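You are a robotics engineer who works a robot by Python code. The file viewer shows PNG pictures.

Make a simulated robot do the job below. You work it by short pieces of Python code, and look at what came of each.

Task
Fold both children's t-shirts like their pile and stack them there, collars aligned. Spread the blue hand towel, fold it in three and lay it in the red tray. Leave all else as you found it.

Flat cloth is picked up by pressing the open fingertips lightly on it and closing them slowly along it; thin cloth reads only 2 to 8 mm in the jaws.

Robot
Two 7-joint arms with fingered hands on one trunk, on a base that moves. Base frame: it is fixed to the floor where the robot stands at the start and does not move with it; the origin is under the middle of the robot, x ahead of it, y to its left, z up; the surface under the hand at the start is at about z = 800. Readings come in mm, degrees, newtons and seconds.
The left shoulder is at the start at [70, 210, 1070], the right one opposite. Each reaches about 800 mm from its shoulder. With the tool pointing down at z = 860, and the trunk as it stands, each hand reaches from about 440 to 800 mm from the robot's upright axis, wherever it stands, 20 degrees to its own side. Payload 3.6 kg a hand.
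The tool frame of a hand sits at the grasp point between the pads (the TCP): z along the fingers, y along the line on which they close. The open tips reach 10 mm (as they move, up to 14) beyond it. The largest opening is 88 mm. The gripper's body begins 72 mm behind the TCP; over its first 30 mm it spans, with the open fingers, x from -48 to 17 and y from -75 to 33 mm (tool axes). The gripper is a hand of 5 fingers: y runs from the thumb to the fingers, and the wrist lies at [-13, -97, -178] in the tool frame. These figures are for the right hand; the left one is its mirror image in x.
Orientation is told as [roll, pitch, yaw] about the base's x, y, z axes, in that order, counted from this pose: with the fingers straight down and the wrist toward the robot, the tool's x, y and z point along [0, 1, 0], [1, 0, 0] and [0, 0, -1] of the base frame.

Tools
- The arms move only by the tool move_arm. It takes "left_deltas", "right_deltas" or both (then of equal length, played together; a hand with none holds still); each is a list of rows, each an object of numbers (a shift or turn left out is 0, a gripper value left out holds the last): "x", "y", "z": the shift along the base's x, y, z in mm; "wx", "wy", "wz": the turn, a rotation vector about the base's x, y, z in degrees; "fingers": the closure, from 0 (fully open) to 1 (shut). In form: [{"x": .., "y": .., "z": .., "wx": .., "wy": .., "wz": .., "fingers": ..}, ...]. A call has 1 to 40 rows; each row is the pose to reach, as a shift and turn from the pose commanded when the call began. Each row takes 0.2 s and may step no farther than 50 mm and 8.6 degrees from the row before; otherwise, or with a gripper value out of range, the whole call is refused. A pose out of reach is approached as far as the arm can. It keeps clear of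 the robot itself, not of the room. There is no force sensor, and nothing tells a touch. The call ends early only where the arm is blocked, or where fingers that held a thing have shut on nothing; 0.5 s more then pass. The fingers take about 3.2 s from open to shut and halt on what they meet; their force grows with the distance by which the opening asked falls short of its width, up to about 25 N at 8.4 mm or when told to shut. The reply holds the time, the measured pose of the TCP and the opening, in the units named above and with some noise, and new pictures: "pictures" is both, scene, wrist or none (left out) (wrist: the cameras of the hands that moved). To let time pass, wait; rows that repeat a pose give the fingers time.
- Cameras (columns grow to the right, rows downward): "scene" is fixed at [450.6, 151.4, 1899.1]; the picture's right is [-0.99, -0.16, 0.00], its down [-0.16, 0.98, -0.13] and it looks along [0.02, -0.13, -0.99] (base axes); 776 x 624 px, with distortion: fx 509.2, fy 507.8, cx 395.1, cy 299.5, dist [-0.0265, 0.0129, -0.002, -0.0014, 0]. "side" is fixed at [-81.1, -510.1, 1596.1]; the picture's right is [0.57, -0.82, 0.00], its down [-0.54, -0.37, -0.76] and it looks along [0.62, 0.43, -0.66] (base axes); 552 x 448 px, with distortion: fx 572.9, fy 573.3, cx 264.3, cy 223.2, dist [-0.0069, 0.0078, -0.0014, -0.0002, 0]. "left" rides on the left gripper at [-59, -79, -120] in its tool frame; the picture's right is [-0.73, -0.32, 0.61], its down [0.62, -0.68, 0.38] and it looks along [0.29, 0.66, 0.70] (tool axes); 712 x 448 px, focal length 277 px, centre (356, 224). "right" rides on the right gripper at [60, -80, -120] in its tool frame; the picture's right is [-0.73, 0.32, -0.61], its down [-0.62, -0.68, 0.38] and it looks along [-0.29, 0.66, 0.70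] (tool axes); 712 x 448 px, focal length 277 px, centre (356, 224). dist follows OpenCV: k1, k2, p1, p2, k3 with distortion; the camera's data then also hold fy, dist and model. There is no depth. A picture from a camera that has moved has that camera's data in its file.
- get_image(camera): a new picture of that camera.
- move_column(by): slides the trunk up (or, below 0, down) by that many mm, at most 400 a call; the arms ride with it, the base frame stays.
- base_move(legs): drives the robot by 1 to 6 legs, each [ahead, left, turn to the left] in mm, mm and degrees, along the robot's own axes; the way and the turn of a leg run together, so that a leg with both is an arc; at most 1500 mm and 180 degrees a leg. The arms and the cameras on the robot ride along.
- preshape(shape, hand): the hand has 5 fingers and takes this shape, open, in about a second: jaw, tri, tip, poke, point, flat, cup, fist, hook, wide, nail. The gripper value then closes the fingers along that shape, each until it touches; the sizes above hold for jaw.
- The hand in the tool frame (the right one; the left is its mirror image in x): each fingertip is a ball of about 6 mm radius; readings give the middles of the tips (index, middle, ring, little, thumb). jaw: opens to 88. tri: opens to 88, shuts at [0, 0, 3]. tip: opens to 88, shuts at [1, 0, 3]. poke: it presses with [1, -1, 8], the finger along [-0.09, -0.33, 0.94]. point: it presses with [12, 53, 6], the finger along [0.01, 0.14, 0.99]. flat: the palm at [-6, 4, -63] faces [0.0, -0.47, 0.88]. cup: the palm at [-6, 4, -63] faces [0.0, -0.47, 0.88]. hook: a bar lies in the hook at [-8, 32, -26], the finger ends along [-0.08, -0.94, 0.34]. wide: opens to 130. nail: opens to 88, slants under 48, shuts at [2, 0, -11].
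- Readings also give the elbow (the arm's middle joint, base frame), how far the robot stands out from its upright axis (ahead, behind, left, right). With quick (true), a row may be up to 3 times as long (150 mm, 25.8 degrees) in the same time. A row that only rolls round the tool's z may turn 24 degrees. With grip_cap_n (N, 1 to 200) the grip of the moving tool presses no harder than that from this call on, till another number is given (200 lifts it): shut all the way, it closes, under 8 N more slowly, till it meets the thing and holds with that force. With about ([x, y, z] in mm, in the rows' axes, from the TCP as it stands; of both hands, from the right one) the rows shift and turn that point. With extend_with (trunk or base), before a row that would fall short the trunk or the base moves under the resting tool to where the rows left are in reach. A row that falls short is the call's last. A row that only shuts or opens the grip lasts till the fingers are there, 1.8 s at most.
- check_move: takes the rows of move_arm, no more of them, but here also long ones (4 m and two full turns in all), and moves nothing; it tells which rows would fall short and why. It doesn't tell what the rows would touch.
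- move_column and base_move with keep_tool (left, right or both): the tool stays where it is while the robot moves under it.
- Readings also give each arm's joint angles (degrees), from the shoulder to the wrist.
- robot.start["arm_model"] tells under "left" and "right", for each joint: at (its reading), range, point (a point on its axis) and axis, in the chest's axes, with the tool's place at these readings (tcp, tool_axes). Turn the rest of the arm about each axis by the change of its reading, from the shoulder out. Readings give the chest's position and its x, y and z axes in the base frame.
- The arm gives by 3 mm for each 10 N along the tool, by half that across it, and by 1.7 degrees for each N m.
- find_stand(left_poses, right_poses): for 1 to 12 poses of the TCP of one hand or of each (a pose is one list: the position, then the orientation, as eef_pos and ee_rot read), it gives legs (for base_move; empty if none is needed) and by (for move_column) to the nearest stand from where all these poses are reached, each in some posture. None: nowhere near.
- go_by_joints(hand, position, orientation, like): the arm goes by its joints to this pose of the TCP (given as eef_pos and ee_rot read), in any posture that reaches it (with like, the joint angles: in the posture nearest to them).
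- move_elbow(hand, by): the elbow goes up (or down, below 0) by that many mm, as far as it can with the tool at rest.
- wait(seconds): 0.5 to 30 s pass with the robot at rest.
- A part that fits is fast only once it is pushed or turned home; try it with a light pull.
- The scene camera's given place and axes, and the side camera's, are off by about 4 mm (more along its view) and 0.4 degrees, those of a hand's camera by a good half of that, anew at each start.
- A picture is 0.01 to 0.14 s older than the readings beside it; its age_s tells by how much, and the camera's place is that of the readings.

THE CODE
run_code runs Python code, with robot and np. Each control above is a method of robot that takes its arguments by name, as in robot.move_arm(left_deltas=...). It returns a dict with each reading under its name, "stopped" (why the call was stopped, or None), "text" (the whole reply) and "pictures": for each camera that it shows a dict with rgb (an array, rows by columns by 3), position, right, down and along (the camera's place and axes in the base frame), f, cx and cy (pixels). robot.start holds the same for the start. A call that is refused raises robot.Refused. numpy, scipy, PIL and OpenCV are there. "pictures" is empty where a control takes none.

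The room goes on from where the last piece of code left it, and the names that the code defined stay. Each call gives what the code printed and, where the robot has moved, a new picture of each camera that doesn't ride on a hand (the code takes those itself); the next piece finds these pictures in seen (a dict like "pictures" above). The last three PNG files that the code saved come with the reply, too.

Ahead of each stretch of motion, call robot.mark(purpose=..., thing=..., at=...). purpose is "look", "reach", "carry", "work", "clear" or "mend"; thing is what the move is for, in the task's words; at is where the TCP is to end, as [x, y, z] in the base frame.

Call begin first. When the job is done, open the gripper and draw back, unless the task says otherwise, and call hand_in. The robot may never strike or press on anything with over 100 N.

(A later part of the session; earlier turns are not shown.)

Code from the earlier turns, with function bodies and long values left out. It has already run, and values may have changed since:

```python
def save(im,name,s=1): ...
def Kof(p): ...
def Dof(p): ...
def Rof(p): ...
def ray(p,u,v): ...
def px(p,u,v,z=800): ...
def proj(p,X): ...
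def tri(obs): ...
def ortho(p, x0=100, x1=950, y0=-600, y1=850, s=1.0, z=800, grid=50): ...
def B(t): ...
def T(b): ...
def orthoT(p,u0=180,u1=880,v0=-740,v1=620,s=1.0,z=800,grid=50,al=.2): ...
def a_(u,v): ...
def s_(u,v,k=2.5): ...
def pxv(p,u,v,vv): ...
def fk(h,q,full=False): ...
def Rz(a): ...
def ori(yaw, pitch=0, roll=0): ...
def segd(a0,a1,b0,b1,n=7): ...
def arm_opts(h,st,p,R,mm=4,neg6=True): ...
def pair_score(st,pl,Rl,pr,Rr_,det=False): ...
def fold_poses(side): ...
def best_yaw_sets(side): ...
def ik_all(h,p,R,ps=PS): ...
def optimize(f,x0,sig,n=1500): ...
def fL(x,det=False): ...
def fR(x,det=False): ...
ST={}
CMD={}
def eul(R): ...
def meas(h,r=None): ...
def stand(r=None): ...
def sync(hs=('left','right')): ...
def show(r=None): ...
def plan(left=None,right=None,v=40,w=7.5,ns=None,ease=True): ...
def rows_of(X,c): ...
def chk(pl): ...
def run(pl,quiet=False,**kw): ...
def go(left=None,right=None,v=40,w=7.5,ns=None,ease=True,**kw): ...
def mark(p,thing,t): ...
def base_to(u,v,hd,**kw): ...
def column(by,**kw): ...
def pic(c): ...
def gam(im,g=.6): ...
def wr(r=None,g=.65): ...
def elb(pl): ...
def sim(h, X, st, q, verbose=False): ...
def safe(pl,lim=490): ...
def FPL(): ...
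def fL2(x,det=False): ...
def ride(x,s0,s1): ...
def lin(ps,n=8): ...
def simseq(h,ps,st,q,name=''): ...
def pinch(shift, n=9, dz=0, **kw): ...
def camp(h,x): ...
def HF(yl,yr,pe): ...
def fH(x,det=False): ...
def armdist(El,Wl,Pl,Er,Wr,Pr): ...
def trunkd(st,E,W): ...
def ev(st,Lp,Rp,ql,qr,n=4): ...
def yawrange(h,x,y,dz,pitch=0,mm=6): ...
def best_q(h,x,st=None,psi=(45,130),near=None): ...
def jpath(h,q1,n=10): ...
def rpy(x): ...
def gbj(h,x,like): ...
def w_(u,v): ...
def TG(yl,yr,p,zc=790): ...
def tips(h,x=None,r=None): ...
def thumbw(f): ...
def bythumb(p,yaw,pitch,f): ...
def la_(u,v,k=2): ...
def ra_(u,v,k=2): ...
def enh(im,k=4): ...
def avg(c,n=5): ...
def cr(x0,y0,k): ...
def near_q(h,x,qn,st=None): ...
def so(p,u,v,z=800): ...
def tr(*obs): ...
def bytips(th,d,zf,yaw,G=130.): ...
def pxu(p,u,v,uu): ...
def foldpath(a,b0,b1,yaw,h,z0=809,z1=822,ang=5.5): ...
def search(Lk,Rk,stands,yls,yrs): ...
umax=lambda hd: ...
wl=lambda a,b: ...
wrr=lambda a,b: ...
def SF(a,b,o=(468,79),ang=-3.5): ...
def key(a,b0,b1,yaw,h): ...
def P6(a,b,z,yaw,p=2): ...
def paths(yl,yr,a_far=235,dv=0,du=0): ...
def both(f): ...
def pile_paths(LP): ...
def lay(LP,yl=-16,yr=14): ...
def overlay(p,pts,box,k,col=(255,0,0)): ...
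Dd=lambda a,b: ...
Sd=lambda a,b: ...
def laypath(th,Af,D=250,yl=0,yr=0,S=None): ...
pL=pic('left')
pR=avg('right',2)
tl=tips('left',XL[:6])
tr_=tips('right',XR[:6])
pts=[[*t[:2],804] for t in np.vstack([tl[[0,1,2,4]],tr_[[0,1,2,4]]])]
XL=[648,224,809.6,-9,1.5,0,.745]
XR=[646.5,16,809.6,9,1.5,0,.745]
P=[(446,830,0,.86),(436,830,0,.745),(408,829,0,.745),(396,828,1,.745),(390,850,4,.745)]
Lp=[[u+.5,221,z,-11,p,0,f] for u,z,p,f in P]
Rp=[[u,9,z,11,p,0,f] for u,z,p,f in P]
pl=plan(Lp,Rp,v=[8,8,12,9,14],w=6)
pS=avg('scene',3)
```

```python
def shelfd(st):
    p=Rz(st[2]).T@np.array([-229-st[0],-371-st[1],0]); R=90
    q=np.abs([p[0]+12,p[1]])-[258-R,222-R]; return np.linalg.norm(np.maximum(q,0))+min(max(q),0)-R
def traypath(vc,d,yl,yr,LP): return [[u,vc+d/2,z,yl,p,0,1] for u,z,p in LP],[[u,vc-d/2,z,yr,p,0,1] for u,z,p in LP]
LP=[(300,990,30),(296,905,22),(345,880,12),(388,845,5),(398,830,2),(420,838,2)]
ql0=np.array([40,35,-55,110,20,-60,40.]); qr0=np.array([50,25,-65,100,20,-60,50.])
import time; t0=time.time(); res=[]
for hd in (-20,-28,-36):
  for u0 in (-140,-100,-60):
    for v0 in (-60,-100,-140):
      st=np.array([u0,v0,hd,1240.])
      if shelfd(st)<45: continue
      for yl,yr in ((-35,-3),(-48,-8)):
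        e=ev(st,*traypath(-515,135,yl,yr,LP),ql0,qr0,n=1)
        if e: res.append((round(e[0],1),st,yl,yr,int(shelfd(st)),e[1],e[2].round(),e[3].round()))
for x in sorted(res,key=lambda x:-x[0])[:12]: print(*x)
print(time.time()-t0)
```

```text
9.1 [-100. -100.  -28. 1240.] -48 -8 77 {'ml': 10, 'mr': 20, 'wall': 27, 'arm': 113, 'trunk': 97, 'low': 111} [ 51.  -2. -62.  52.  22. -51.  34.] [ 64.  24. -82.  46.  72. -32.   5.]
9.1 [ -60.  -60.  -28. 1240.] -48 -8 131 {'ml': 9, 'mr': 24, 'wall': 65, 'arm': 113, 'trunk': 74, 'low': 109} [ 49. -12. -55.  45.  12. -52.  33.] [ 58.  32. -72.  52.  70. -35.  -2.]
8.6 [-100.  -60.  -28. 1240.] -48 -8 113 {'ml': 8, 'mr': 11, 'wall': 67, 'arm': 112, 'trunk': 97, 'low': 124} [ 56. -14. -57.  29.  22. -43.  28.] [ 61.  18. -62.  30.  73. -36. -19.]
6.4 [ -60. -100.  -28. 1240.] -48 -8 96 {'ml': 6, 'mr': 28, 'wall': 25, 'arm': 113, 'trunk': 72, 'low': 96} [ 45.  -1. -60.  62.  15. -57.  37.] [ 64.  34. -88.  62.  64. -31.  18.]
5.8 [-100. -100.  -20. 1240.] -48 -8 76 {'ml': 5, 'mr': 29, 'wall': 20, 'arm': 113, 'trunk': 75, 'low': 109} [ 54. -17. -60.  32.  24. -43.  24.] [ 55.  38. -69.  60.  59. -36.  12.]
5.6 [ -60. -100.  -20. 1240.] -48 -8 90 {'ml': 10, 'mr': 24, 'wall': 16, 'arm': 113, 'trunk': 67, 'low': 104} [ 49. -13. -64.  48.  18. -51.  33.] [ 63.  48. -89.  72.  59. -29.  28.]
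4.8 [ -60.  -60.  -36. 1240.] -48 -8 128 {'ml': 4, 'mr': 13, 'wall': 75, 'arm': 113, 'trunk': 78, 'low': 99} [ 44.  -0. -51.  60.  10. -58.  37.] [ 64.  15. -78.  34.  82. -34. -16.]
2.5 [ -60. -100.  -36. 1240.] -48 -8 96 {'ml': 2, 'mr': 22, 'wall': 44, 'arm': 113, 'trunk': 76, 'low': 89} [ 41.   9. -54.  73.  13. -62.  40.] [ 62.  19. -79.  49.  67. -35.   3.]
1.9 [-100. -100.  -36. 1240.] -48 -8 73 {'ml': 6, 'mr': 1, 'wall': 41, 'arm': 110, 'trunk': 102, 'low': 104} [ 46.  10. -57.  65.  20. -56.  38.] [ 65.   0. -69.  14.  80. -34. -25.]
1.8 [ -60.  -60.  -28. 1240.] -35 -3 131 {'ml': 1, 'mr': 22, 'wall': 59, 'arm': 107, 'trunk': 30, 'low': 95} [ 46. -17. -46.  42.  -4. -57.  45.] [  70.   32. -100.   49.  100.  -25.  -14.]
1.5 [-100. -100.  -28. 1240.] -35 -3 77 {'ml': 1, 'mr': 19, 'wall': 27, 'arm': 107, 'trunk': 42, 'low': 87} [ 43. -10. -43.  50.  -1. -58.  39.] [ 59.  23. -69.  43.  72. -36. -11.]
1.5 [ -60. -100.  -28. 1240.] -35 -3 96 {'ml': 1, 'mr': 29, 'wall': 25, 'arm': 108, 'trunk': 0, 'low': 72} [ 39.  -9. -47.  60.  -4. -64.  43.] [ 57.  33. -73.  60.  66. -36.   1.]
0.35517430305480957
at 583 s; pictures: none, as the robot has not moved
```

```python
def traypath(vc,d,yl,yr,LP,rl=0,rr=0): return [[u,vc+d/2,z,yl,p,rl,1] for u,z,p in LP],[[u,vc-d/2,z,yr,p,rr,1] for u,z,p in LP]
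print((ori(0,0,20)@np.array([13,-97,-178])).round())
res=[]
for hd in (-14,-20,-28):
  for u0 in (-140,-110,-80):
    for v0 in (-70,-100,-125):
     for z in (1240,1280):
      st=np.array([u0,v0,hd,z],float)
      if shelfd(st)<50: continue
      for yl,rl in ((-20,-15),(-20,-28),(-20,15),(-20,28),(-30,-15),(-30,15),(-30,0)):
       for yr,rr in ((0,0),):
        e=ev(st,*traypath(-512,140,yl,yr,LP,rl,rr),ql0,qr0,n=1)
        if e: res.append((round(e[0],1),st,yl,rl,yr,rr,int(shelfd(st)),e[1],e[2].round(),e[3].round()))
for x in sorted(res,key=lambda x:-x[0])[:16]: print(*x)
```

```text
[-97. -49. 172.]
14.9 [ -80.  -70.  -28. 1240.] -20 -28 0 0 113 {'ml': 14, 'mr': 18, 'wall': 47, 'arm': 149, 'trunk': 33, 'low': 78} [ 42.  -2. -54.  58.   9. -45.  71.] [ 66.  27. -87.  41.  97. -31. -23.]
10.5 [ -80.  -70.  -20. 1240.] -20 -28 0 0 111 {'ml': 10, 'mr': 10, 'wall': 42, 'arm': 149, 'trunk': 49, 'low': 96} [ 48. -12. -63.  42.  16. -37.  70.] [  84.   37. -133.   56.  -35.   12.  145.]
9.0 [ -80.  -70.  -28. 1240.] -30 -15 0 0 113 {'ml': 9, 'mr': 18, 'wall': 47, 'arm': 139, 'trunk': 56, 'low': 93} [ 43.  -7. -48.  52.   9. -51.  51.] [ 66.  27. -87.  41.  97. -31. -23.]
8.3 [-110. -100.  -20. 1280.] -20 -28 0 0 73 {'ml': 9, 'mr': 18, 'wall': 24, 'arm': 149, 'trunk': 27, 'low': 118} [ 47. -14. -55.  30.  19. -27.  58.] [ 53.  29. -63.  41.  76. -33. -20.]
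7.6 [ -80.  -70.  -28. 1280.] -20 -28 0 0 113 {'ml': 18, 'mr': 7, 'wall': 51, 'arm': 149, 'trunk': 26, 'low': 115} [ 41.  -5. -55.  47.   8. -36.  72.] [ 61.  18. -80.  24. 105. -31. -41.]
7.6 [ -80.  -70.  -28. 1280.] -30 -15 0 0 113 {'ml': 14, 'mr': 7, 'wall': 51, 'arm': 139, 'trunk': 47, 'low': 128} [ 45.  -9. -54.  41.  11. -41.  55.] [ 61.  18. -80.  24. 105. -31. -41.]
7.5 [ -80. -125.  -14. 1280.] -20 -28 0 0 52 {'ml': 11, 'mr': 27, 'wall': 22, 'arm': 149, 'trunk': 15, 'low': 113} [ 44. -12. -66.  42.  17. -32.  66.] [ 34.  42. -44.  67.  55. -39.  -2.]
7.5 [ -80. -100.  -28. 1240.] -20 -28 0 0 87 {'ml': 13, 'mr': 23, 'wall': 22, 'arm': 149, 'trunk': 32, 'low': 70} [ 38.   4. -52.  67.  10. -48.  70.] [ 60.  28. -74.  51.  75. -35. -10.]
7.4 [ -80. -100.  -20. 1280.] -20 -28 0 0 83 {'ml': 14, 'mr': 26, 'wall': 22, 'arm': 149, 'trunk': 20, 'low': 114} [ 44.  -9. -63.  44.  14. -33.  71.] [ 57.  39. -81.  55.  80. -26.  -6.]
7.4 [ -80. -100.  -20. 1280.] -30 -15 0 0 83 {'ml': 9, 'mr': 26, 'wall': 22, 'arm': 139, 'trunk': 41, 'low': 127} [ 48. -13. -63.  37.  18. -38.  53.] [ 57.  39. -81.  55.  80. -26.  -6.]
7.4 [ -80. -100.  -28. 1240.] -30 -15 0 0 87 {'ml': 7, 'mr': 23, 'wall': 22, 'arm': 139, 'trunk': 54, 'low': 83} [ 41.   0. -53.  63.  12. -54.  54.] [ 60.  28. -74.  51.  75. -35. -10.]
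6.9 [ -80. -100.  -20. 1280.] -20 -15 0 0 83 {'ml': 6, 'mr': 26, 'wall': 22, 'arm': 132, 'trunk': 41, 'low': 132} [ 46. -16. -59.  37.   4. -44.  67.] [ 57.  39. -81.  55.  80. -26.  -6.]
6.7 [-110. -100.  -28. 1240.] -20 -28 0 0 73 {'ml': 15, 'mr': 14, 'wall': 20, 'arm': 149, 'trunk': 57, 'low': 81} [ 43.   4. -55.  60.  16. -43.  69.] [ 67.  20. -89.  34.  97. -31. -22.]
6.7 [-110. -100.  -28. 1240.] -30 -15 0 0 73 {'ml': 11, 'mr': 14, 'wall': 20, 'arm': 139, 'trunk': 60, 'low': 86} [ 44.  -1. -50.  56.  15. -50.  49.] [ 67.  20. -89.  34.  97. -31. -22.]
6.4 [ -80. -125.  -14. 1280.] -30 -15 0 0 52 {'ml': 6, 'mr': 27, 'wall': 22, 'arm': 139, 'trunk': 37, 'low': 126} [ 48. -17. -65.  36.  20. -37.  49.] [ 34.  42. -44.  67.  55. -39.  -2.]
6.1 [ -80. -100.  -20. 1240.] -20 -28 0 0 83 {'ml': 16, 'mr': 30, 'wall': 18, 'arm': 149, 'trunk': 26, 'low': 78} [ 42.  -6. -57.  55.  12. -43.  67.] [ 56.  43. -74.  63.  72. -33.  -0.]
at 583 s; pictures: none, as the robot has not moved
```

```python
mark('clear','blue hand towel',[345,115,850])
r=base_to(-88,82,0)
pS=avg('scene',3); save(orthoT(pS,u0=250,u1=650,v0=-100,v1=330,z=812,s=2.2),'b.png'); wr()
def egrip(vl,vr,P,yl=-16,yr=12,pitch=73): return [bythumb([u,vl,z],yl,pitch,f) for u,z,f in P],[bythumb([u,vr,z],yr,pitch,f) for u,z,f in P]
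P=[(160,765,.42),(205,762,.42),(210,778,.58),(210,790,.74)]
ql=np.array(ST['r']['left_joint angles']); qr=np.array(ST['r']['right_joint angles'])
Lp,Rp=egrip(186,42,P); print(np.array(Lp).round(1))
for st in [(-302,82,0,1240),(-302,82,0,1200),(-330,82,0,1240),(-330,82,0,1200)]:
    e=ev(np.array(st,float),[[270,184,850,-14,10,0],[200,184,850,-14,45,0]]+Lp,[[270,44,850,12,10,0],[200,44,850,12,45,0]]+Rp,ql,qr); print(st,e)
```

```text
t 585.2 stopped None stand [ -90.    83.2    0.1 1239.4]
  left [346.9 224.9 849.7 -10.8   4.    0.1] err [0. 0. 0.] gap 31.9 q [ 16  44 -49 122   9 -67  50] elb [  62.  490. 1017.]
  right [346.6  12.5 850.1  10.8   4.    0.1] err [0. 0. 0.] gap 30.8 q [ 43  39 -82 119   8 -73  75] elb [ 159. -300. 1056.]
[[170.8 182.9 807.3 -16.   73.    0.    0.4]
 [215.8 182.9 804.3 -16.   73.    0.    0.4]
 [217.  184.  810.6 -16.   73.    0.    0.6]
 [213.9 184.9 812.7 -16.   73.    0.    0.7]]
(-302, 82, 0, 1240) (np.float64(0.26154355695450704), {'ml': 14, 'mr': 0, 'wall': 58, 'arm': 116, 'trunk': 60, 'low': 61}, array([  13.72635753,   23.03757596,  -59.26920501,   64.13817271, -123.05702808,  -60.03364645,  156.06124598]), array([ 27.34713734,  17.00337127, -87.14525084,  60.05866931, -95.06760327, -74.68460673, 142.38682864]))
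(-302, 82, 0, 1200) (np.float64(1.1648548899993614), {'ml': 19, 'mr': 1, 'wall': 50, 'arm': 116, 'trunk': 56, 'low': 24}, array([   8.8443418 ,   26.00286277,  -51.30486628,   77.361998  , -124.05372026,  -51.34289149,  151.06610335]), array([ 28.89485104,  22.82508284, -86.53381811,  73.85739748, -91.53035098, -72.476688  , 134.09766   ]))
(-330, 82, 0, 1240) (np.float64(-19.690763956938994), {'ml': 12, 'mr': 7, 'wall': 81, 'arm': 116, 'trunk': -45, 'low': 43}, array([  3.69835141,  -9.01917471,   7.75330718,  57.72284295, -32.23518768,  52.13228066,  19.78999678]), array([  26.32714287,   13.58655981,  -78.77631519,   53.29876264, -102.09999088,  -69.27070614,  146.93859469]))
(-330, 82, 0, 1200) (np.float64(-24.5), {'ml': 9, 'mr': 2, 'wall': 73, 'arm': 116, 'trunk': -55, 'low': 3}, array([ -0.31865118, -13.61301734,  11.63549613,  71.88678192, -44.58950804,  46.28003456,  30.24875322]), array([ 33.86552862,  20.56036307, -90.36547282,  68.2825235 , -87.5676219 , -72.85752061, 137.43527671]))
at 585 s; pictures: scene, side, b.png, w.png
```

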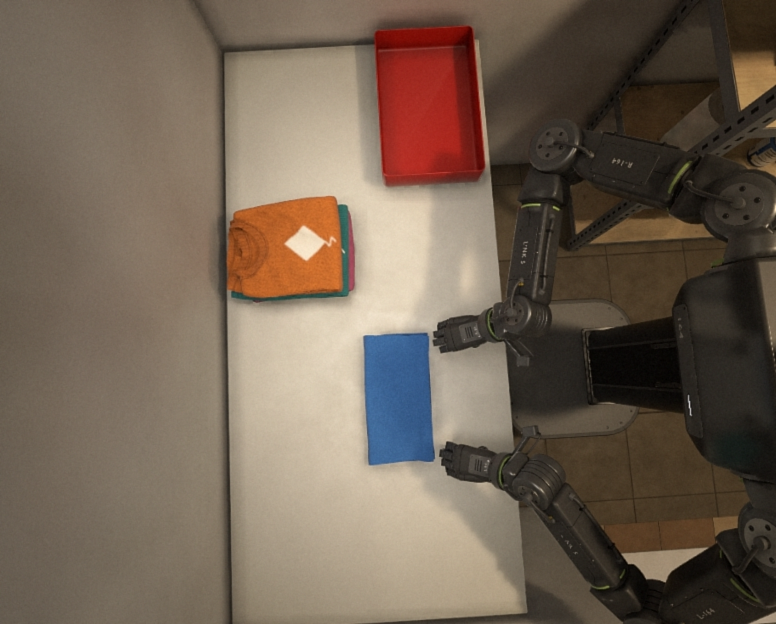

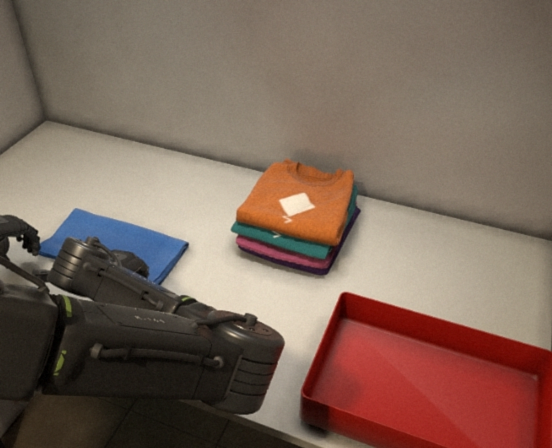

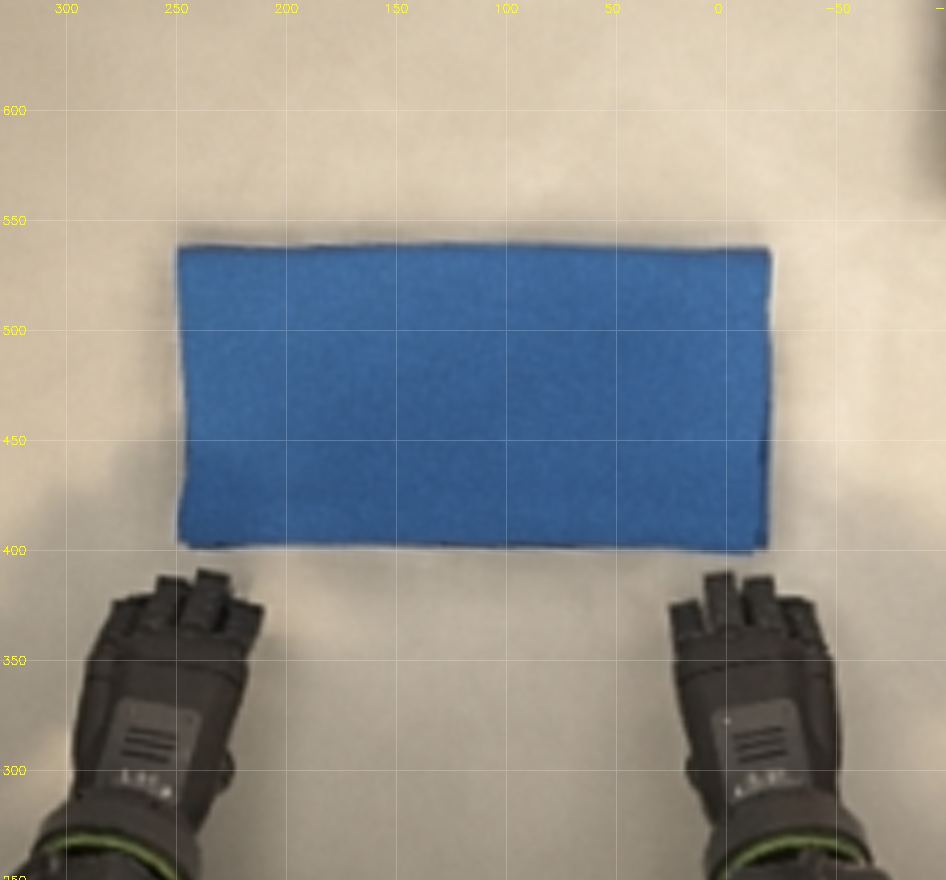

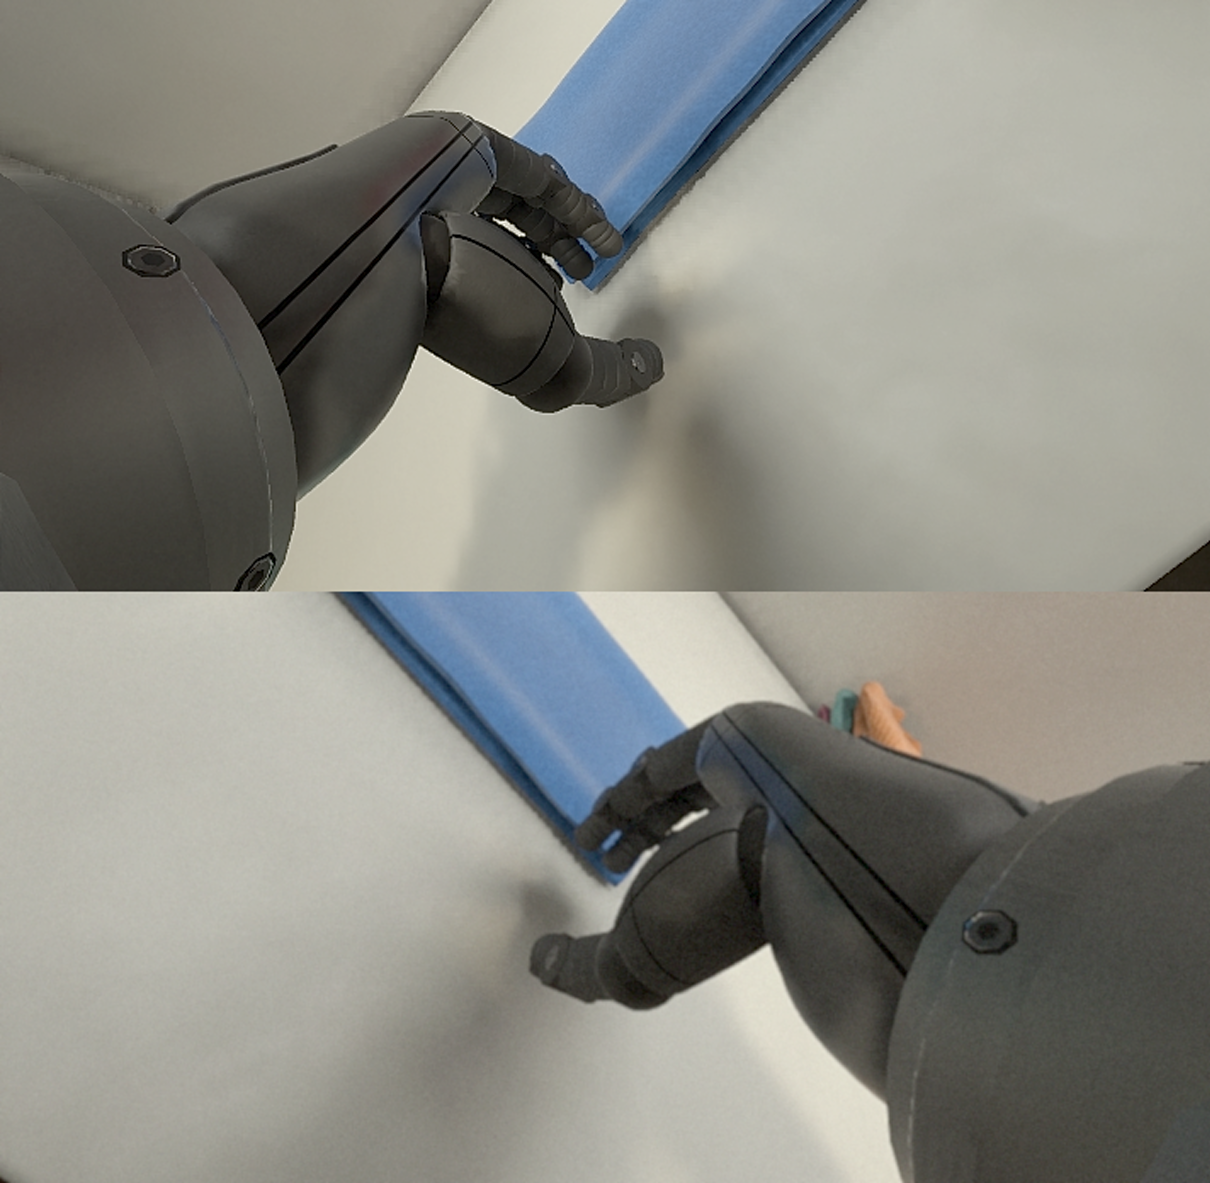

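```python
def trace(h,ps,st,q,n=3):
    X=lin([p[:6] for p in ps],n); q=np.array(q,float)
    for x in X:
        s=sim(h,[x],st,q)
        if s is None: print('  out',x.round()); return
        q=s[2]; print('  ',x.round(),'m',s[0][0].round(),'q',q.round(),'E',s[1][0].round())
for pitch in (55,64,73):
  for st in [(-302,100,0,1240),(-302,100,0,1200),(-302,100,0,1160)]:
    Lp,Rp=egrip(186,42,P,-16,16,pitch)
    e=ev(np.array(st,float),[[270,184,850,-14,10,0],[200,184,850,-14,40,0]]+Lp,[[270,44,850,14,10,0],[200,44,850,14,40,0]]+Rp,ql,qr); print(pitch,st,round(e[0],1),e[1],e[2].round(),e[3].round())
Lp,Rp=egrip(186,42,P,-16,16,60)
trace('right',[[270,44,850,14,10,0],[200,44,850,14,40,0]]+Rp,np.array([-302,100,0,1200.]),qr)
```

```text
55 (-302, 100, 0, 1240) -24.5 {'ml': 9, 'mr': 27, 'wall': 60, 'arm': 120, 'trunk': -55, 'low': 47} [ -7. -14.   6.  82. -62.  26.  46.] [ 22.  28. -73.  81. -85. -49. 127.]
55 (-302, 100, 0, 1200) 5.6 {'ml': 19, 'mr': 18, 'wall': 41, 'arm': 120, 'trunk': 41, 'low': 16} [  4.  24. -41.  92. -97. -26. 120.] [ 33.  33. -86.  91. -71. -56. 121.]
55 (-302, 100, 0, 1160) 1.8 {'ml': 13, 'mr': 18, 'wall': 22, 'arm': 120, 'trunk': 74, 'low': 5} [ 11.  33. -51. 101. -76. -34. 107.] [ 35.  37. -85. 100. -65. -57. 114.]
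64 (-302, 100, 0, 1240) -24.5 {'ml': 9, 'mr': 11, 'wall': 60, 'arm': 120, 'trunk': -55, 'low': 45} [ -5. -13.   7.  74. -44.  38.  29.] [ 29.  26. -87.  72. -89. -64. 138.]
64 (-302, 100, 0, 1200) -24.5 {'ml': 8, 'mr': 12, 'wall': 42, 'arm': 120, 'trunk': -55, 'low': 9} [ -8. -14.   5.  85. -53.  32.  39.] [ 31.  31. -87.  84. -84. -62. 131.]
64 (-302, 100, 0, 1160) -2.6 {'ml': 13, 'mr': 13, 'wall': 29, 'arm': 120, 'trunk': 59, 'low': -7} [   6.   28.  -46.   95. -103.  -35.  127.] [ 33.  35. -86.  94. -79. -61. 124.]
73 (-302, 100, 0, 1240) -24.5 {'ml': 4, 'mr': 3, 'wall': 61, 'arm': 120, 'trunk': -55, 'low': 45} [ -0. -18.  18.  63. -48.  56.  26.] [ 28.  21. -88.  62. -98. -73. 147.]
73 (-302, 100, 0, 1200) 5.6 {'ml': 19, 'mr': 5, 'wall': 43, 'arm': 120, 'trunk': 43, 'low': 17} [  11.   25.  -56.   77. -120.  -53.  148.] [ 30.  27. -87.  75. -94. -70. 139.]
73 (-302, 100, 0, 1160) -1.4 {'ml': 13, 'mr': 7, 'wall': 29, 'arm': 120, 'trunk': 64, 'low': -4} [  10.   29.  -54.   88. -114.  -48.  140.] [ 32.  32. -86.  86. -90. -68. 132.]
   [270.  44. 850.  14.  10.   0.] m 23.0 q [ 54.  31. -78.  96.  19. -58.  62.] E [  -6. -244. 1043.]
   [240.  44. 850.  14.  21.   0.] m 24.0 q [ 43.  35. -73. 106.  -2. -57.  69.] E [ -47. -261. 1009.]
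   [216.  44. 850.  14.  31.   0.] m 25.0 q [ 37.  38. -76. 110. -22. -56.  81.] E [ -72. -274.  997.]
   [200.  44. 850.  14.  40.   0.] m 25.0 q [ 33.  39. -79. 111. -39. -56.  92.] E [ -88. -278.  988.]
   [190.  45. 838.  15.  49.   0.] m 24.0 q [ 30.  38. -81. 106. -58. -57. 104.] E [-102. -274.  977.]
   [183.  47. 816.  15.  57.   0.] m 22.0 q [ 27.  35. -83.  97. -75. -59. 118.] E [-111. -261.  962.]
   [180.  48. 804.  16.  60.   0.] m 20.0 q [ 25.  33. -84.  91. -83. -61. 124.] E [-115. -252.  955.]
   [191.  48. 802.  16.  60.   0.] m 22.0 q [ 26.  32. -83.  89. -83. -59. 125.] E [-112. -247.  954.]
   [213.  48. 801.  16.  60.   0.] m 24.0 q [ 27.  30. -81.  85. -83. -57. 127.] E [-104. -239.  953.]
   [225.  48. 801.  16.  60.   0.] m 26.0 q [ 28.  30. -80.  83. -84. -55. 128.] E [-100. -235.  953.]
   [225.  47. 802.  16.  60.   0.] m 26.0 q [ 28.  30. -80.  84. -83. -55. 128.] E [-100. -236.  954.]
   [224.  47. 806.  16.  60.   0.] m 26.0 q [ 28.  30. -80.  85. -83. -55. 127.] E [-100. -238.  955.]
   [224.  46. 808.  16.  60.   0.] m 26.0 q [ 28.  31. -79.  86. -83. -55. 127.] E [-101. -240.  956.]
   [223.  45. 810.  16.  60.   0.] m 26.0 q [ 27.  31. -79.  86. -82. -55. 126.] E [-101. -241.  956.]
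   [221.  45. 811.  16.  60.   0.] m 26.0 q [ 27.  31. -79.  87. -82. -55. 126.] E [-102. -243.  956.]
   [219.  45. 811.  16.  60.   0.] m 26.0 q [ 27.  31. -79.  87. -82. -55. 126.] E [-104. -244.  956.]
at 585 s; pictures: none, as the robot has not moved
```

```python
for pitch in (58,66,73):
  for st in [(-305,114,0,1240),(-305,114,0,1200),(-290,114,0,1240)]:
    Lp,Rp=egrip(186,42,P,-14,14,pitch)
    e=ev(np.array(st,float),[[270,184,850,-14,10,0],[200,184,850,-14,40,0]]+Lp,[[270,44,850,14,10,0],[200,44,850,14,40,0]]+Rp,ql,qr); print(pitch,st,round(e[0],1),e[1],e[2].round(),e[3].round())
for z in (1200,1240):
  for st in [(-80,-70,-28),(-90,-80,-24),(-100,-80,-28)]:
    e=ev(np.array([*st,z],float),*traypath(-512,140,-25,0,LP,-22,0),ql0,qr0,n=2); print(z,st,round(e[0],1),e[1],e[2].round(),e[3].round())
```

```text
58 (-305, 114, 0, 1240) 18.2 {'ml': 25, 'mr': 28, 'wall': 54, 'arm': 120, 'trunk': 37, 'low': 54} [   7.   20.  -48.   78. -111.  -37.  135.] [ 17.  26. -66.  78. -95. -48. 131.]
58 (-305, 114, 0, 1200) 7.3 {'ml': 18, 'mr': 16, 'wall': 35, 'arm': 120, 'trunk': 48, 'low': 21} [  6.  23. -46.  89. -99. -33. 122.] [ 31.  33. -85.  89. -75. -59. 124.]
58 (-290, 114, 0, 1240) 14.3 {'ml': 23, 'mr': 14, 'wall': 48, 'arm': 120, 'trunk': 35, 'low': 56} [   6.   21.  -49.   81. -109.  -38.  133.] [ 29.  30. -87.  81. -81. -61. 131.]
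66 (-305, 114, 0, 1240) 9.8 {'ml': 24, 'mr': 9, 'wall': 55, 'arm': 120, 'trunk': 48, 'low': 60} [  14.   22.  -61.   71. -112.  -52.  143.] [ 28.  26. -86.  71. -91. -66. 140.]
66 (-305, 114, 0, 1200) 7.8 {'ml': 18, 'mr': 11, 'wall': 36, 'arm': 120, 'trunk': 53, 'low': 23} [  10.   24.  -53.   83. -110.  -45.  136.] [ 30.  31. -85.  83. -86. -64. 132.]
66 (-290, 114, 0, 1240) 7.8 {'ml': 23, 'mr': 7, 'wall': 49, 'arm': 120, 'trunk': 43, 'low': 60} [   9.   21.  -55.   73. -117.  -50.  143.] [ 27.  27. -87.  73. -90. -68. 138.]
73 (-305, 114, 0, 1240) 3.2 {'ml': 15, 'mr': 3, 'wall': 56, 'arm': 120, 'trunk': 47, 'low': 60} [  15.   18.  -61.   62. -120.  -61.  151.] [ 27.  22. -86.  62. -98. -73. 147.]
73 (-305, 114, 0, 1200) 5.4 {'ml': 18, 'mr': 5, 'wall': 37, 'arm': 120, 'trunk': 52, 'low': 23} [  14.   24.  -60.   76. -114.  -56.  143.] [ 29.  28. -86.  76. -94. -70. 139.]
73 (-290, 114, 0, 1240) 1.4 {'ml': 14, 'mr': 1, 'wall': 50, 'arm': 120, 'trunk': 42, 'low': 61} [  13.   20.  -62.   65. -119.  -62.  149.] [ 26.  23. -87.  65. -97. -74. 145.]
1200 (-80, -70, -28) 6.2 {'ml': 6, 'mr': 23, 'wall': 48, 'arm': 146, 'trunk': 62, 'low': 56} [ 42.  -4. -47.  63.  10. -55.  58.] [ 69.  32. -87.  50.  90. -34. -14.]
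1200 (-90, -80, -24) 8.9 {'ml': 8, 'mr': 27, 'wall': 32, 'arm': 146, 'trunk': 62, 'low': 58} [ 44.  -7. -48.  58.  13. -53.  55.] [ 71.  37. -93.  56.  90. -31.  -7.]
1200 (-100, -80, -28) 8.1 {'ml': 8, 'mr': 19, 'wall': 36, 'arm': 146, 'trunk': 65, 'low': 55} [ 43.  -2. -45.  62.  13. -54.  55.] [ 70.  27. -88.  44.  93. -34. -16.]
1240 (-80, -70, -28) 11.2 {'ml': 11, 'mr': 18, 'wall': 47, 'arm': 146, 'trunk': 53, 'low': 89} [ 41.  -5. -48.  55.   9. -48.  58.] [ 68.  27. -93.  41. 103. -29. -24.]
1240 (-90, -80, -24) 11.8 {'ml': 14, 'mr': 22, 'wall': 35, 'arm': 146, 'trunk': 53, 'low': 92} [ 44.  -9. -49.  49.  12. -45.  55.] [ 67.  33. -92.  48.  96. -28. -15.]
1240 (-100, -80, -28) 11.9 {'ml': 13, 'mr': 12, 'wall': 35, 'arm': 146, 'trunk': 57, 'low': 88} [ 42.  -4. -46.  54.  12. -47.  55.] [ 68.  21. -94.  33. 108. -30. -29.]
at 585 s; pictures: none, as the robot has not moved
```

```python
Pp=[(440,0,862,4),(490,0,840,2),(492,0,818.3,1.5)]
Lp=[[u,186+d,z,-13,p,0,.745] for u,d,z,p in Pp]; Rp=[[u,42+d,z,13,p,0,.745] for u,d,z,p in Pp]
pl=plan(Lp,Rp,v=[36,26,8],w=6)
if safe(pl,495):
    mark('reach','blue hand towel',[492,114,818])
    r=run(pl)
    if min(meas('left')[2],meas('right')[2])>819.3:
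        mark('carry','blue hand towel',[278,84,818])
        r=go([[488,156,818.3,-13,1.5,0,.745]],[[488,12,818.3,13,1.5,0,.745]],v=12,pictures='wrist')
pS=avg('scene',3); save(orthoT(pS,u0=250,u1=650,v0=-100,v1=330,z=812,s=2.2),'b.png'); wr()
```

```text
left margin 13.0 elbow v 403.0 476.0 z 1011.0 wrist u/v 396.0 221.0 248.0 q [ 38.  25. -56.  81.  23. -56.  37.]
right margin 10.0 elbow v -290.0 -213.0 z 1066.0 wrist u/v 396.0 -14.0 7.0 q [ 53.  22. -80.  77.  26. -53.  57.]
check: 9 rows; every row is in reach
t 587.6 stopped None stand [ -90.    83.2    0.1 1239.5]
  left [491.8 185.7 819.6 -13.1   1.7   0.2] err [-0.2 -0.3  1.3] gap 33.2 q [ 35  24 -51  84  20 -57  34] elb [ 161.  398. 1013.]
  right [491.7  42.5 819.8  12.9   1.7  -0.1] err [-0.3  0.5  1.5] gap 31.7 q [ 52  22 -79  79  24 -54  58] elb [ 218. -218. 1065.]
t 589.0 stopped None stand [ -90.    83.2    0.1 1239.5]
  left [488.  156.5 819.4 -13.1   1.7   0.2] err [0.  0.5 1.1] gap 32.8 q [ 35  20 -52  83  17 -59  36] elb [ 165.  379. 1008.]
  right [488.   13.  820.1  12.9   1.7  -0.1] err [-0.   1.   1.8] gap 33.0 q [ 52  27 -80  83  25 -53  57] elb [ 211. -243. 1070.]
at 589 s; pictures: scene, side, b.png, w.png
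```

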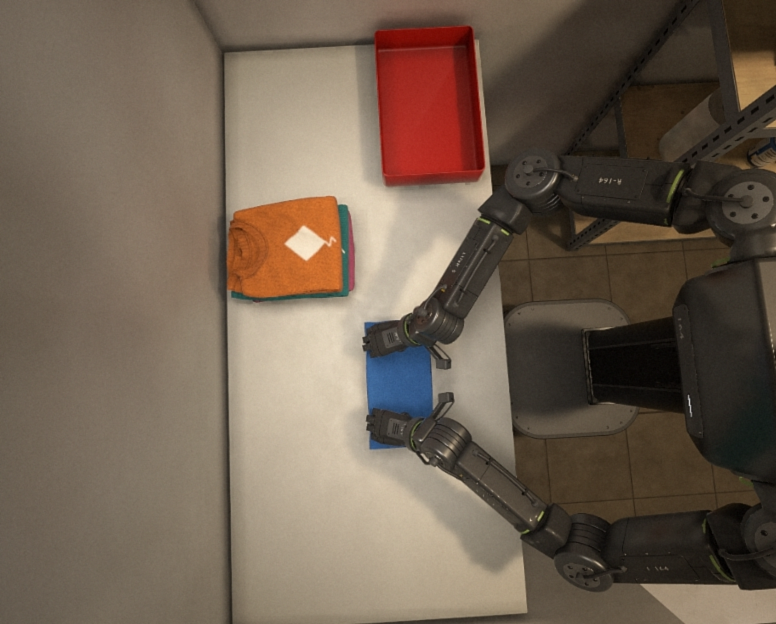

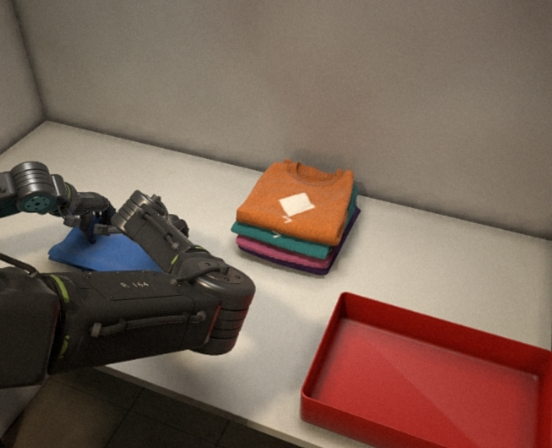

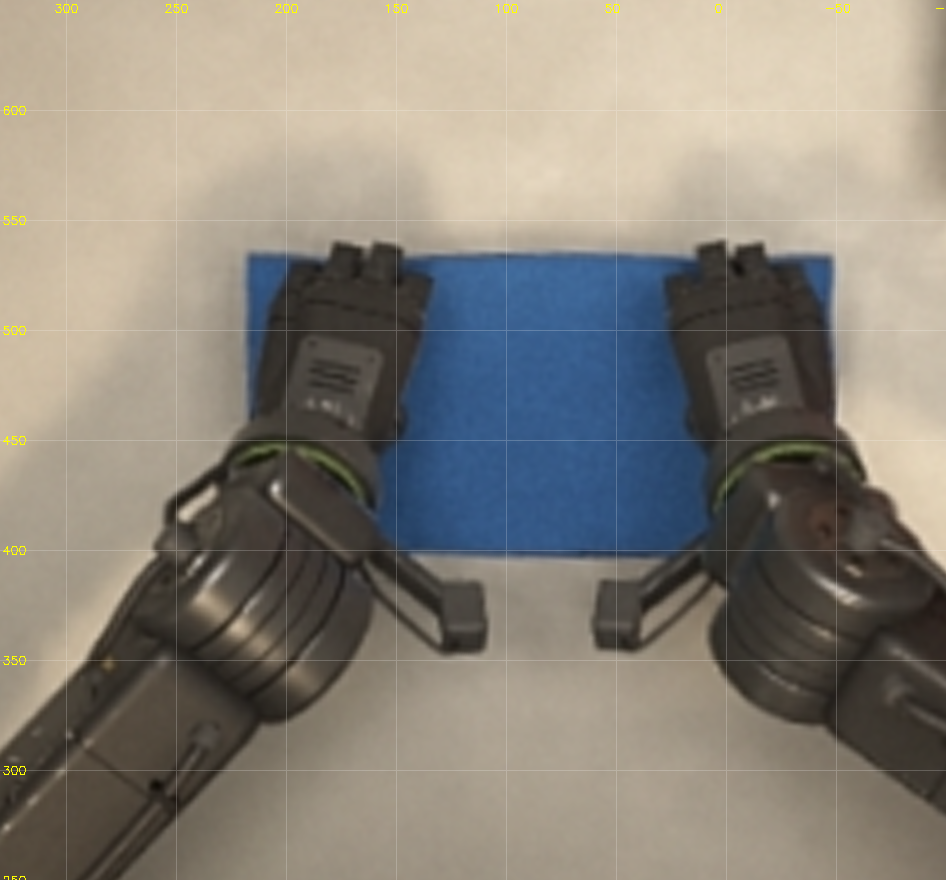

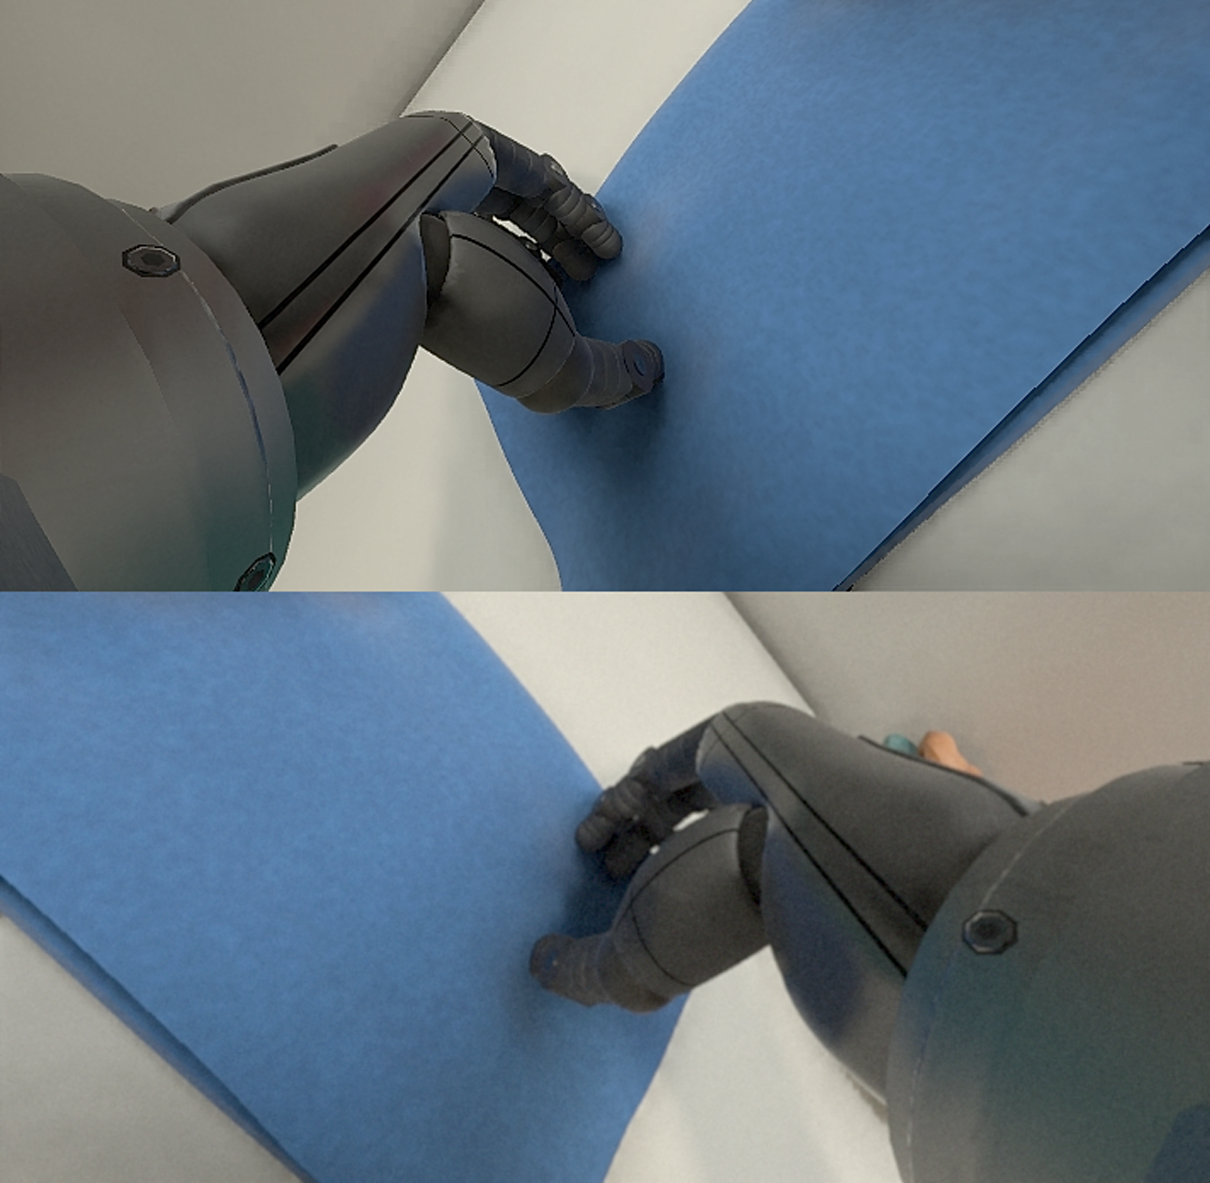

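```python
r=base_to(-296,83,0)
for h in CMD: CMD[h][2]=818.3
pS=avg('scene',3); save(orthoT(pS,u0=100,u1=500,v0=-130,v1=300,z=810,s=2.2),'b.png'); wr()
```

```text
t 593.4 stopped None stand [-298.7   81.     0.  1239.5]
  left [281.8 154.2 819.4 -13.2   1.5  -0. ] err [0. 0. 0.] gap 27.5 q [ 35  20 -52  83  17 -59  36] elb [ -41.  378. 1008.]
  right [281.5  10.6 819.8  12.8   1.7  -0.1] err [0. 0. 0.] gap 32.3 q [ 53  27 -80  83  25 -53  57] elb [   4. -244. 1070.]
at 593 s; pictures: scene, side, b.png, w.png
```

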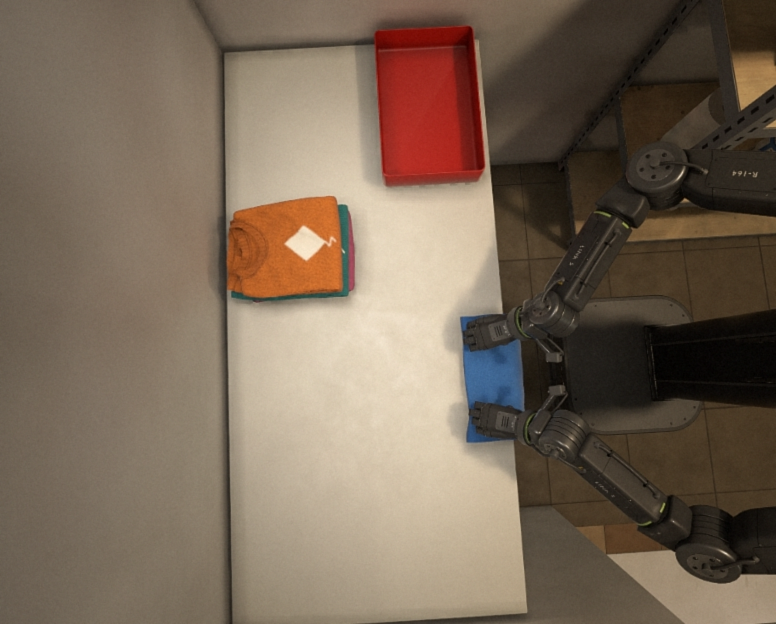

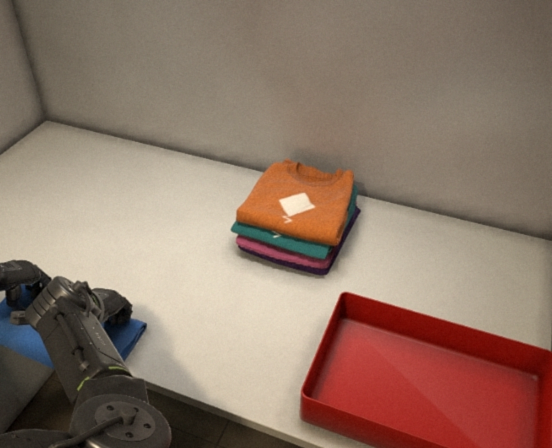

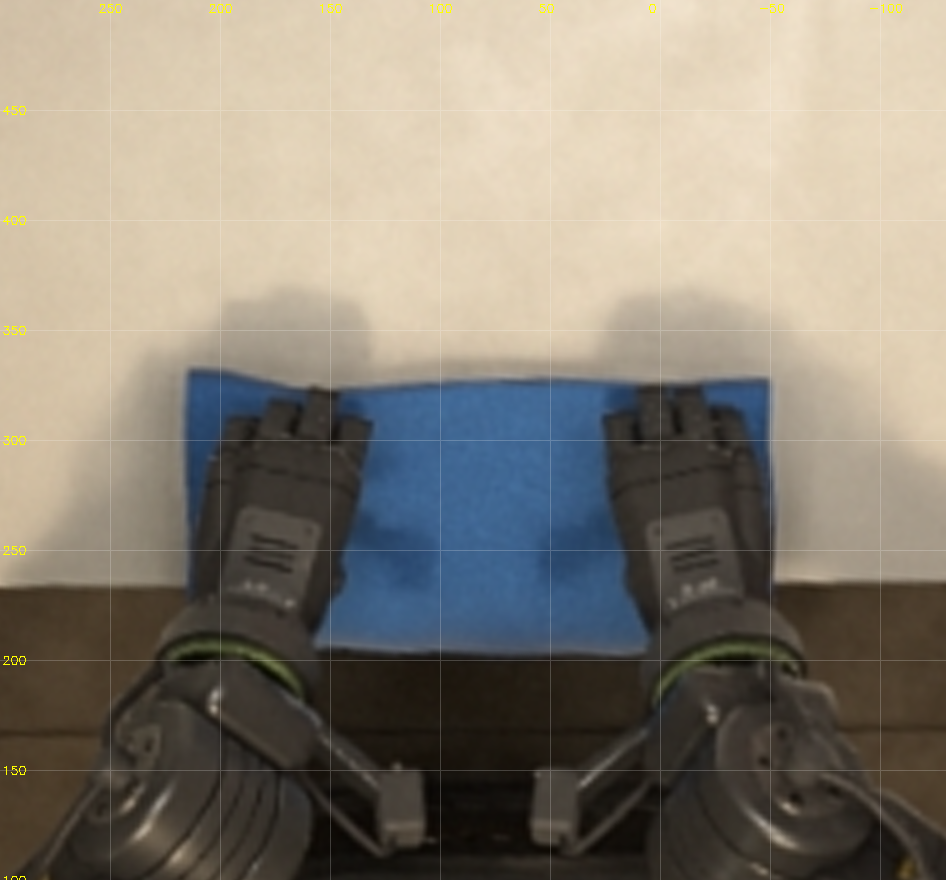

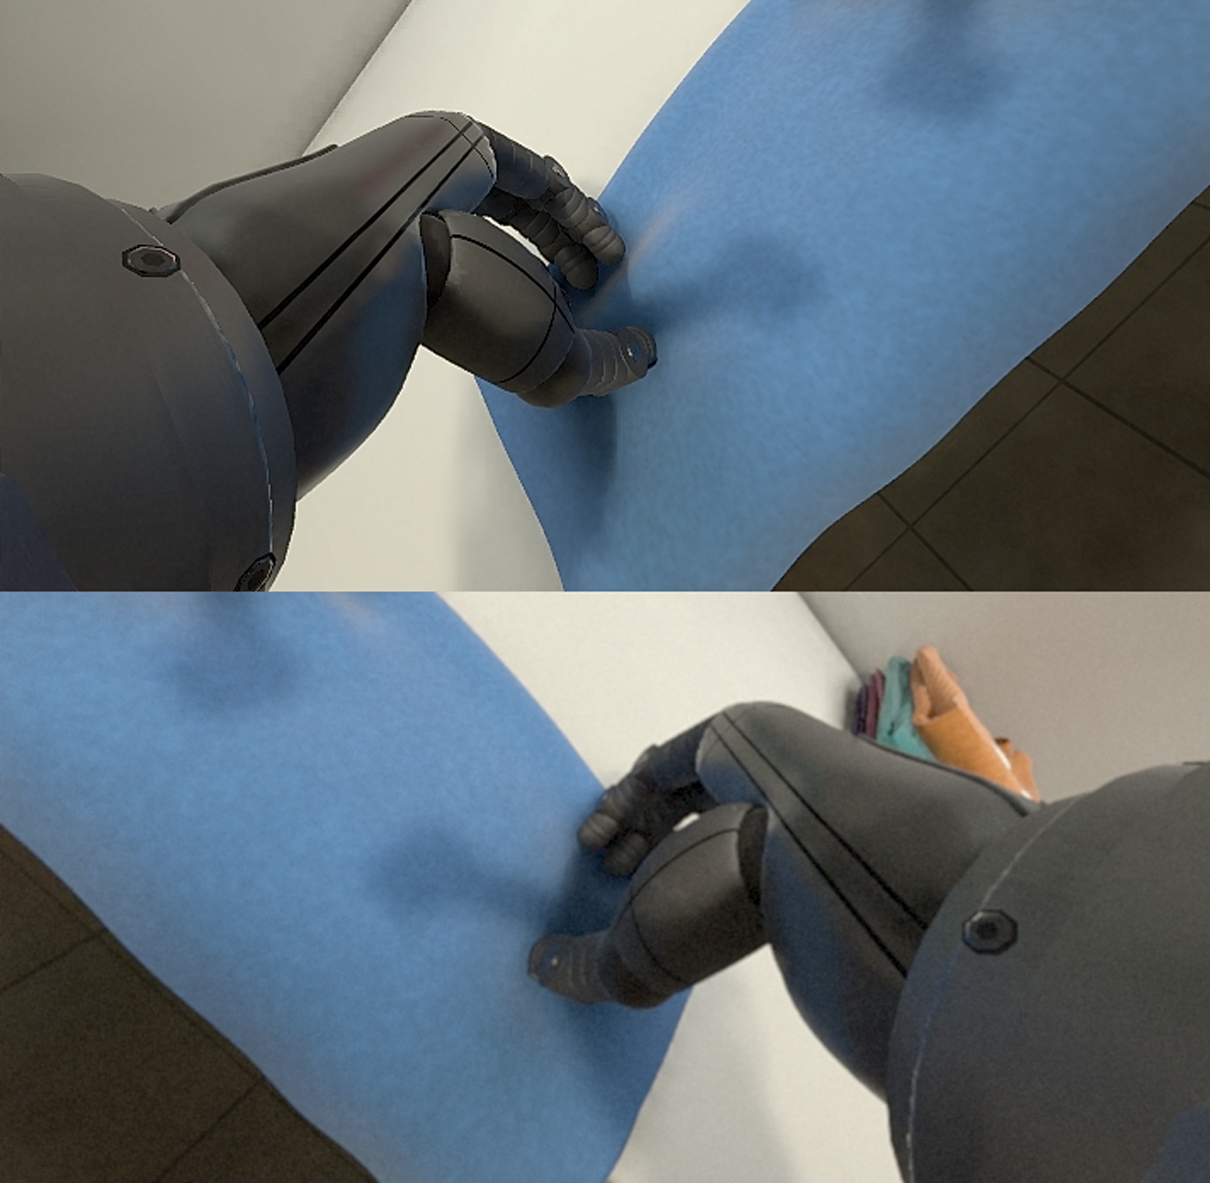

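```python
vl,vr=154,12
P=[(165,760,.42)]
GL,GR=egrip(vl,vr,P,-14,14,62)
Lp=[[278.5,154,818.5,-13,1.5,0,.745],[277,154,842,-13,5,0,.72],[205,153,866,-14,33,0,.56],[168,152,826,-14,56,0,.44]]+GL
Rp=[[280.5,11,818.5,13,1.5,0,.745],[279,11,842,13,5,0,.72],[205,13,866,14,33,0,.56],[168,14,826,14,56,0,.44]]+GR
pl=plan(Lp,Rp,v=[6,14,32,26,18],w=7)
if safe(pl):
    mark('reach','blue hand towel',[221,83,812])
    r=run(pl,pictures='wrist'); print(tips('left'),tips('right'))
pS=avg('scene',3); pD=avg('side',3); save(orthoT(pS,u0=100,u1=500,v0=-130,v1=300,z=810,s=2.2),'b.png'); wr()
```

```text
left margin 22.0 elbow v 377.0 430.0 z 952.0 wrist u/v 183.0 189.0 213.0 q [   7.   23.  -57.   78. -111.  -49.  137.]
right margin 13.0 elbow v -304.0 -238.0 z 986.0 wrist u/v 185.0 -47.0 -24.0 q [ 27.  28. -90.  78. -86. -68. 134.]
check: 13 rows; every row is in reach
t 597.2 stopped None stand [-298.9   80.9    0.  1239.3]
  left [183.2 149.1 800.6 -14.4  62.    0.4] err [-0.3 -0.3  1.3] gap 72.4 q [   1   20  -48   80 -120  -44  140] elb [-201.  379.  945.]
  right [184.5  16.4 800.5  13.8  62.2   0.2] err [ 1.  -0.2  1.2] gap 76.3 q [ 20  28 -80  79 -93 -63 133] elb [-126. -248.  974.]
[[204.3 138.7 837. ]
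 [207.5 151.9 838.9]
 [209.7 165.8 839. ]
 [199.4 181.3 844.8]
 [164.9 154.1 761.1]] [[206.2  27.6 837.2]
 [210.4  13.  837.8]
 [209.7  -0.9 839.5]
 [200.3 -15.8 843.8]
 [166.7  12.  758.5]]
at 597 s; pictures: scene, side, b.png, w.png
```

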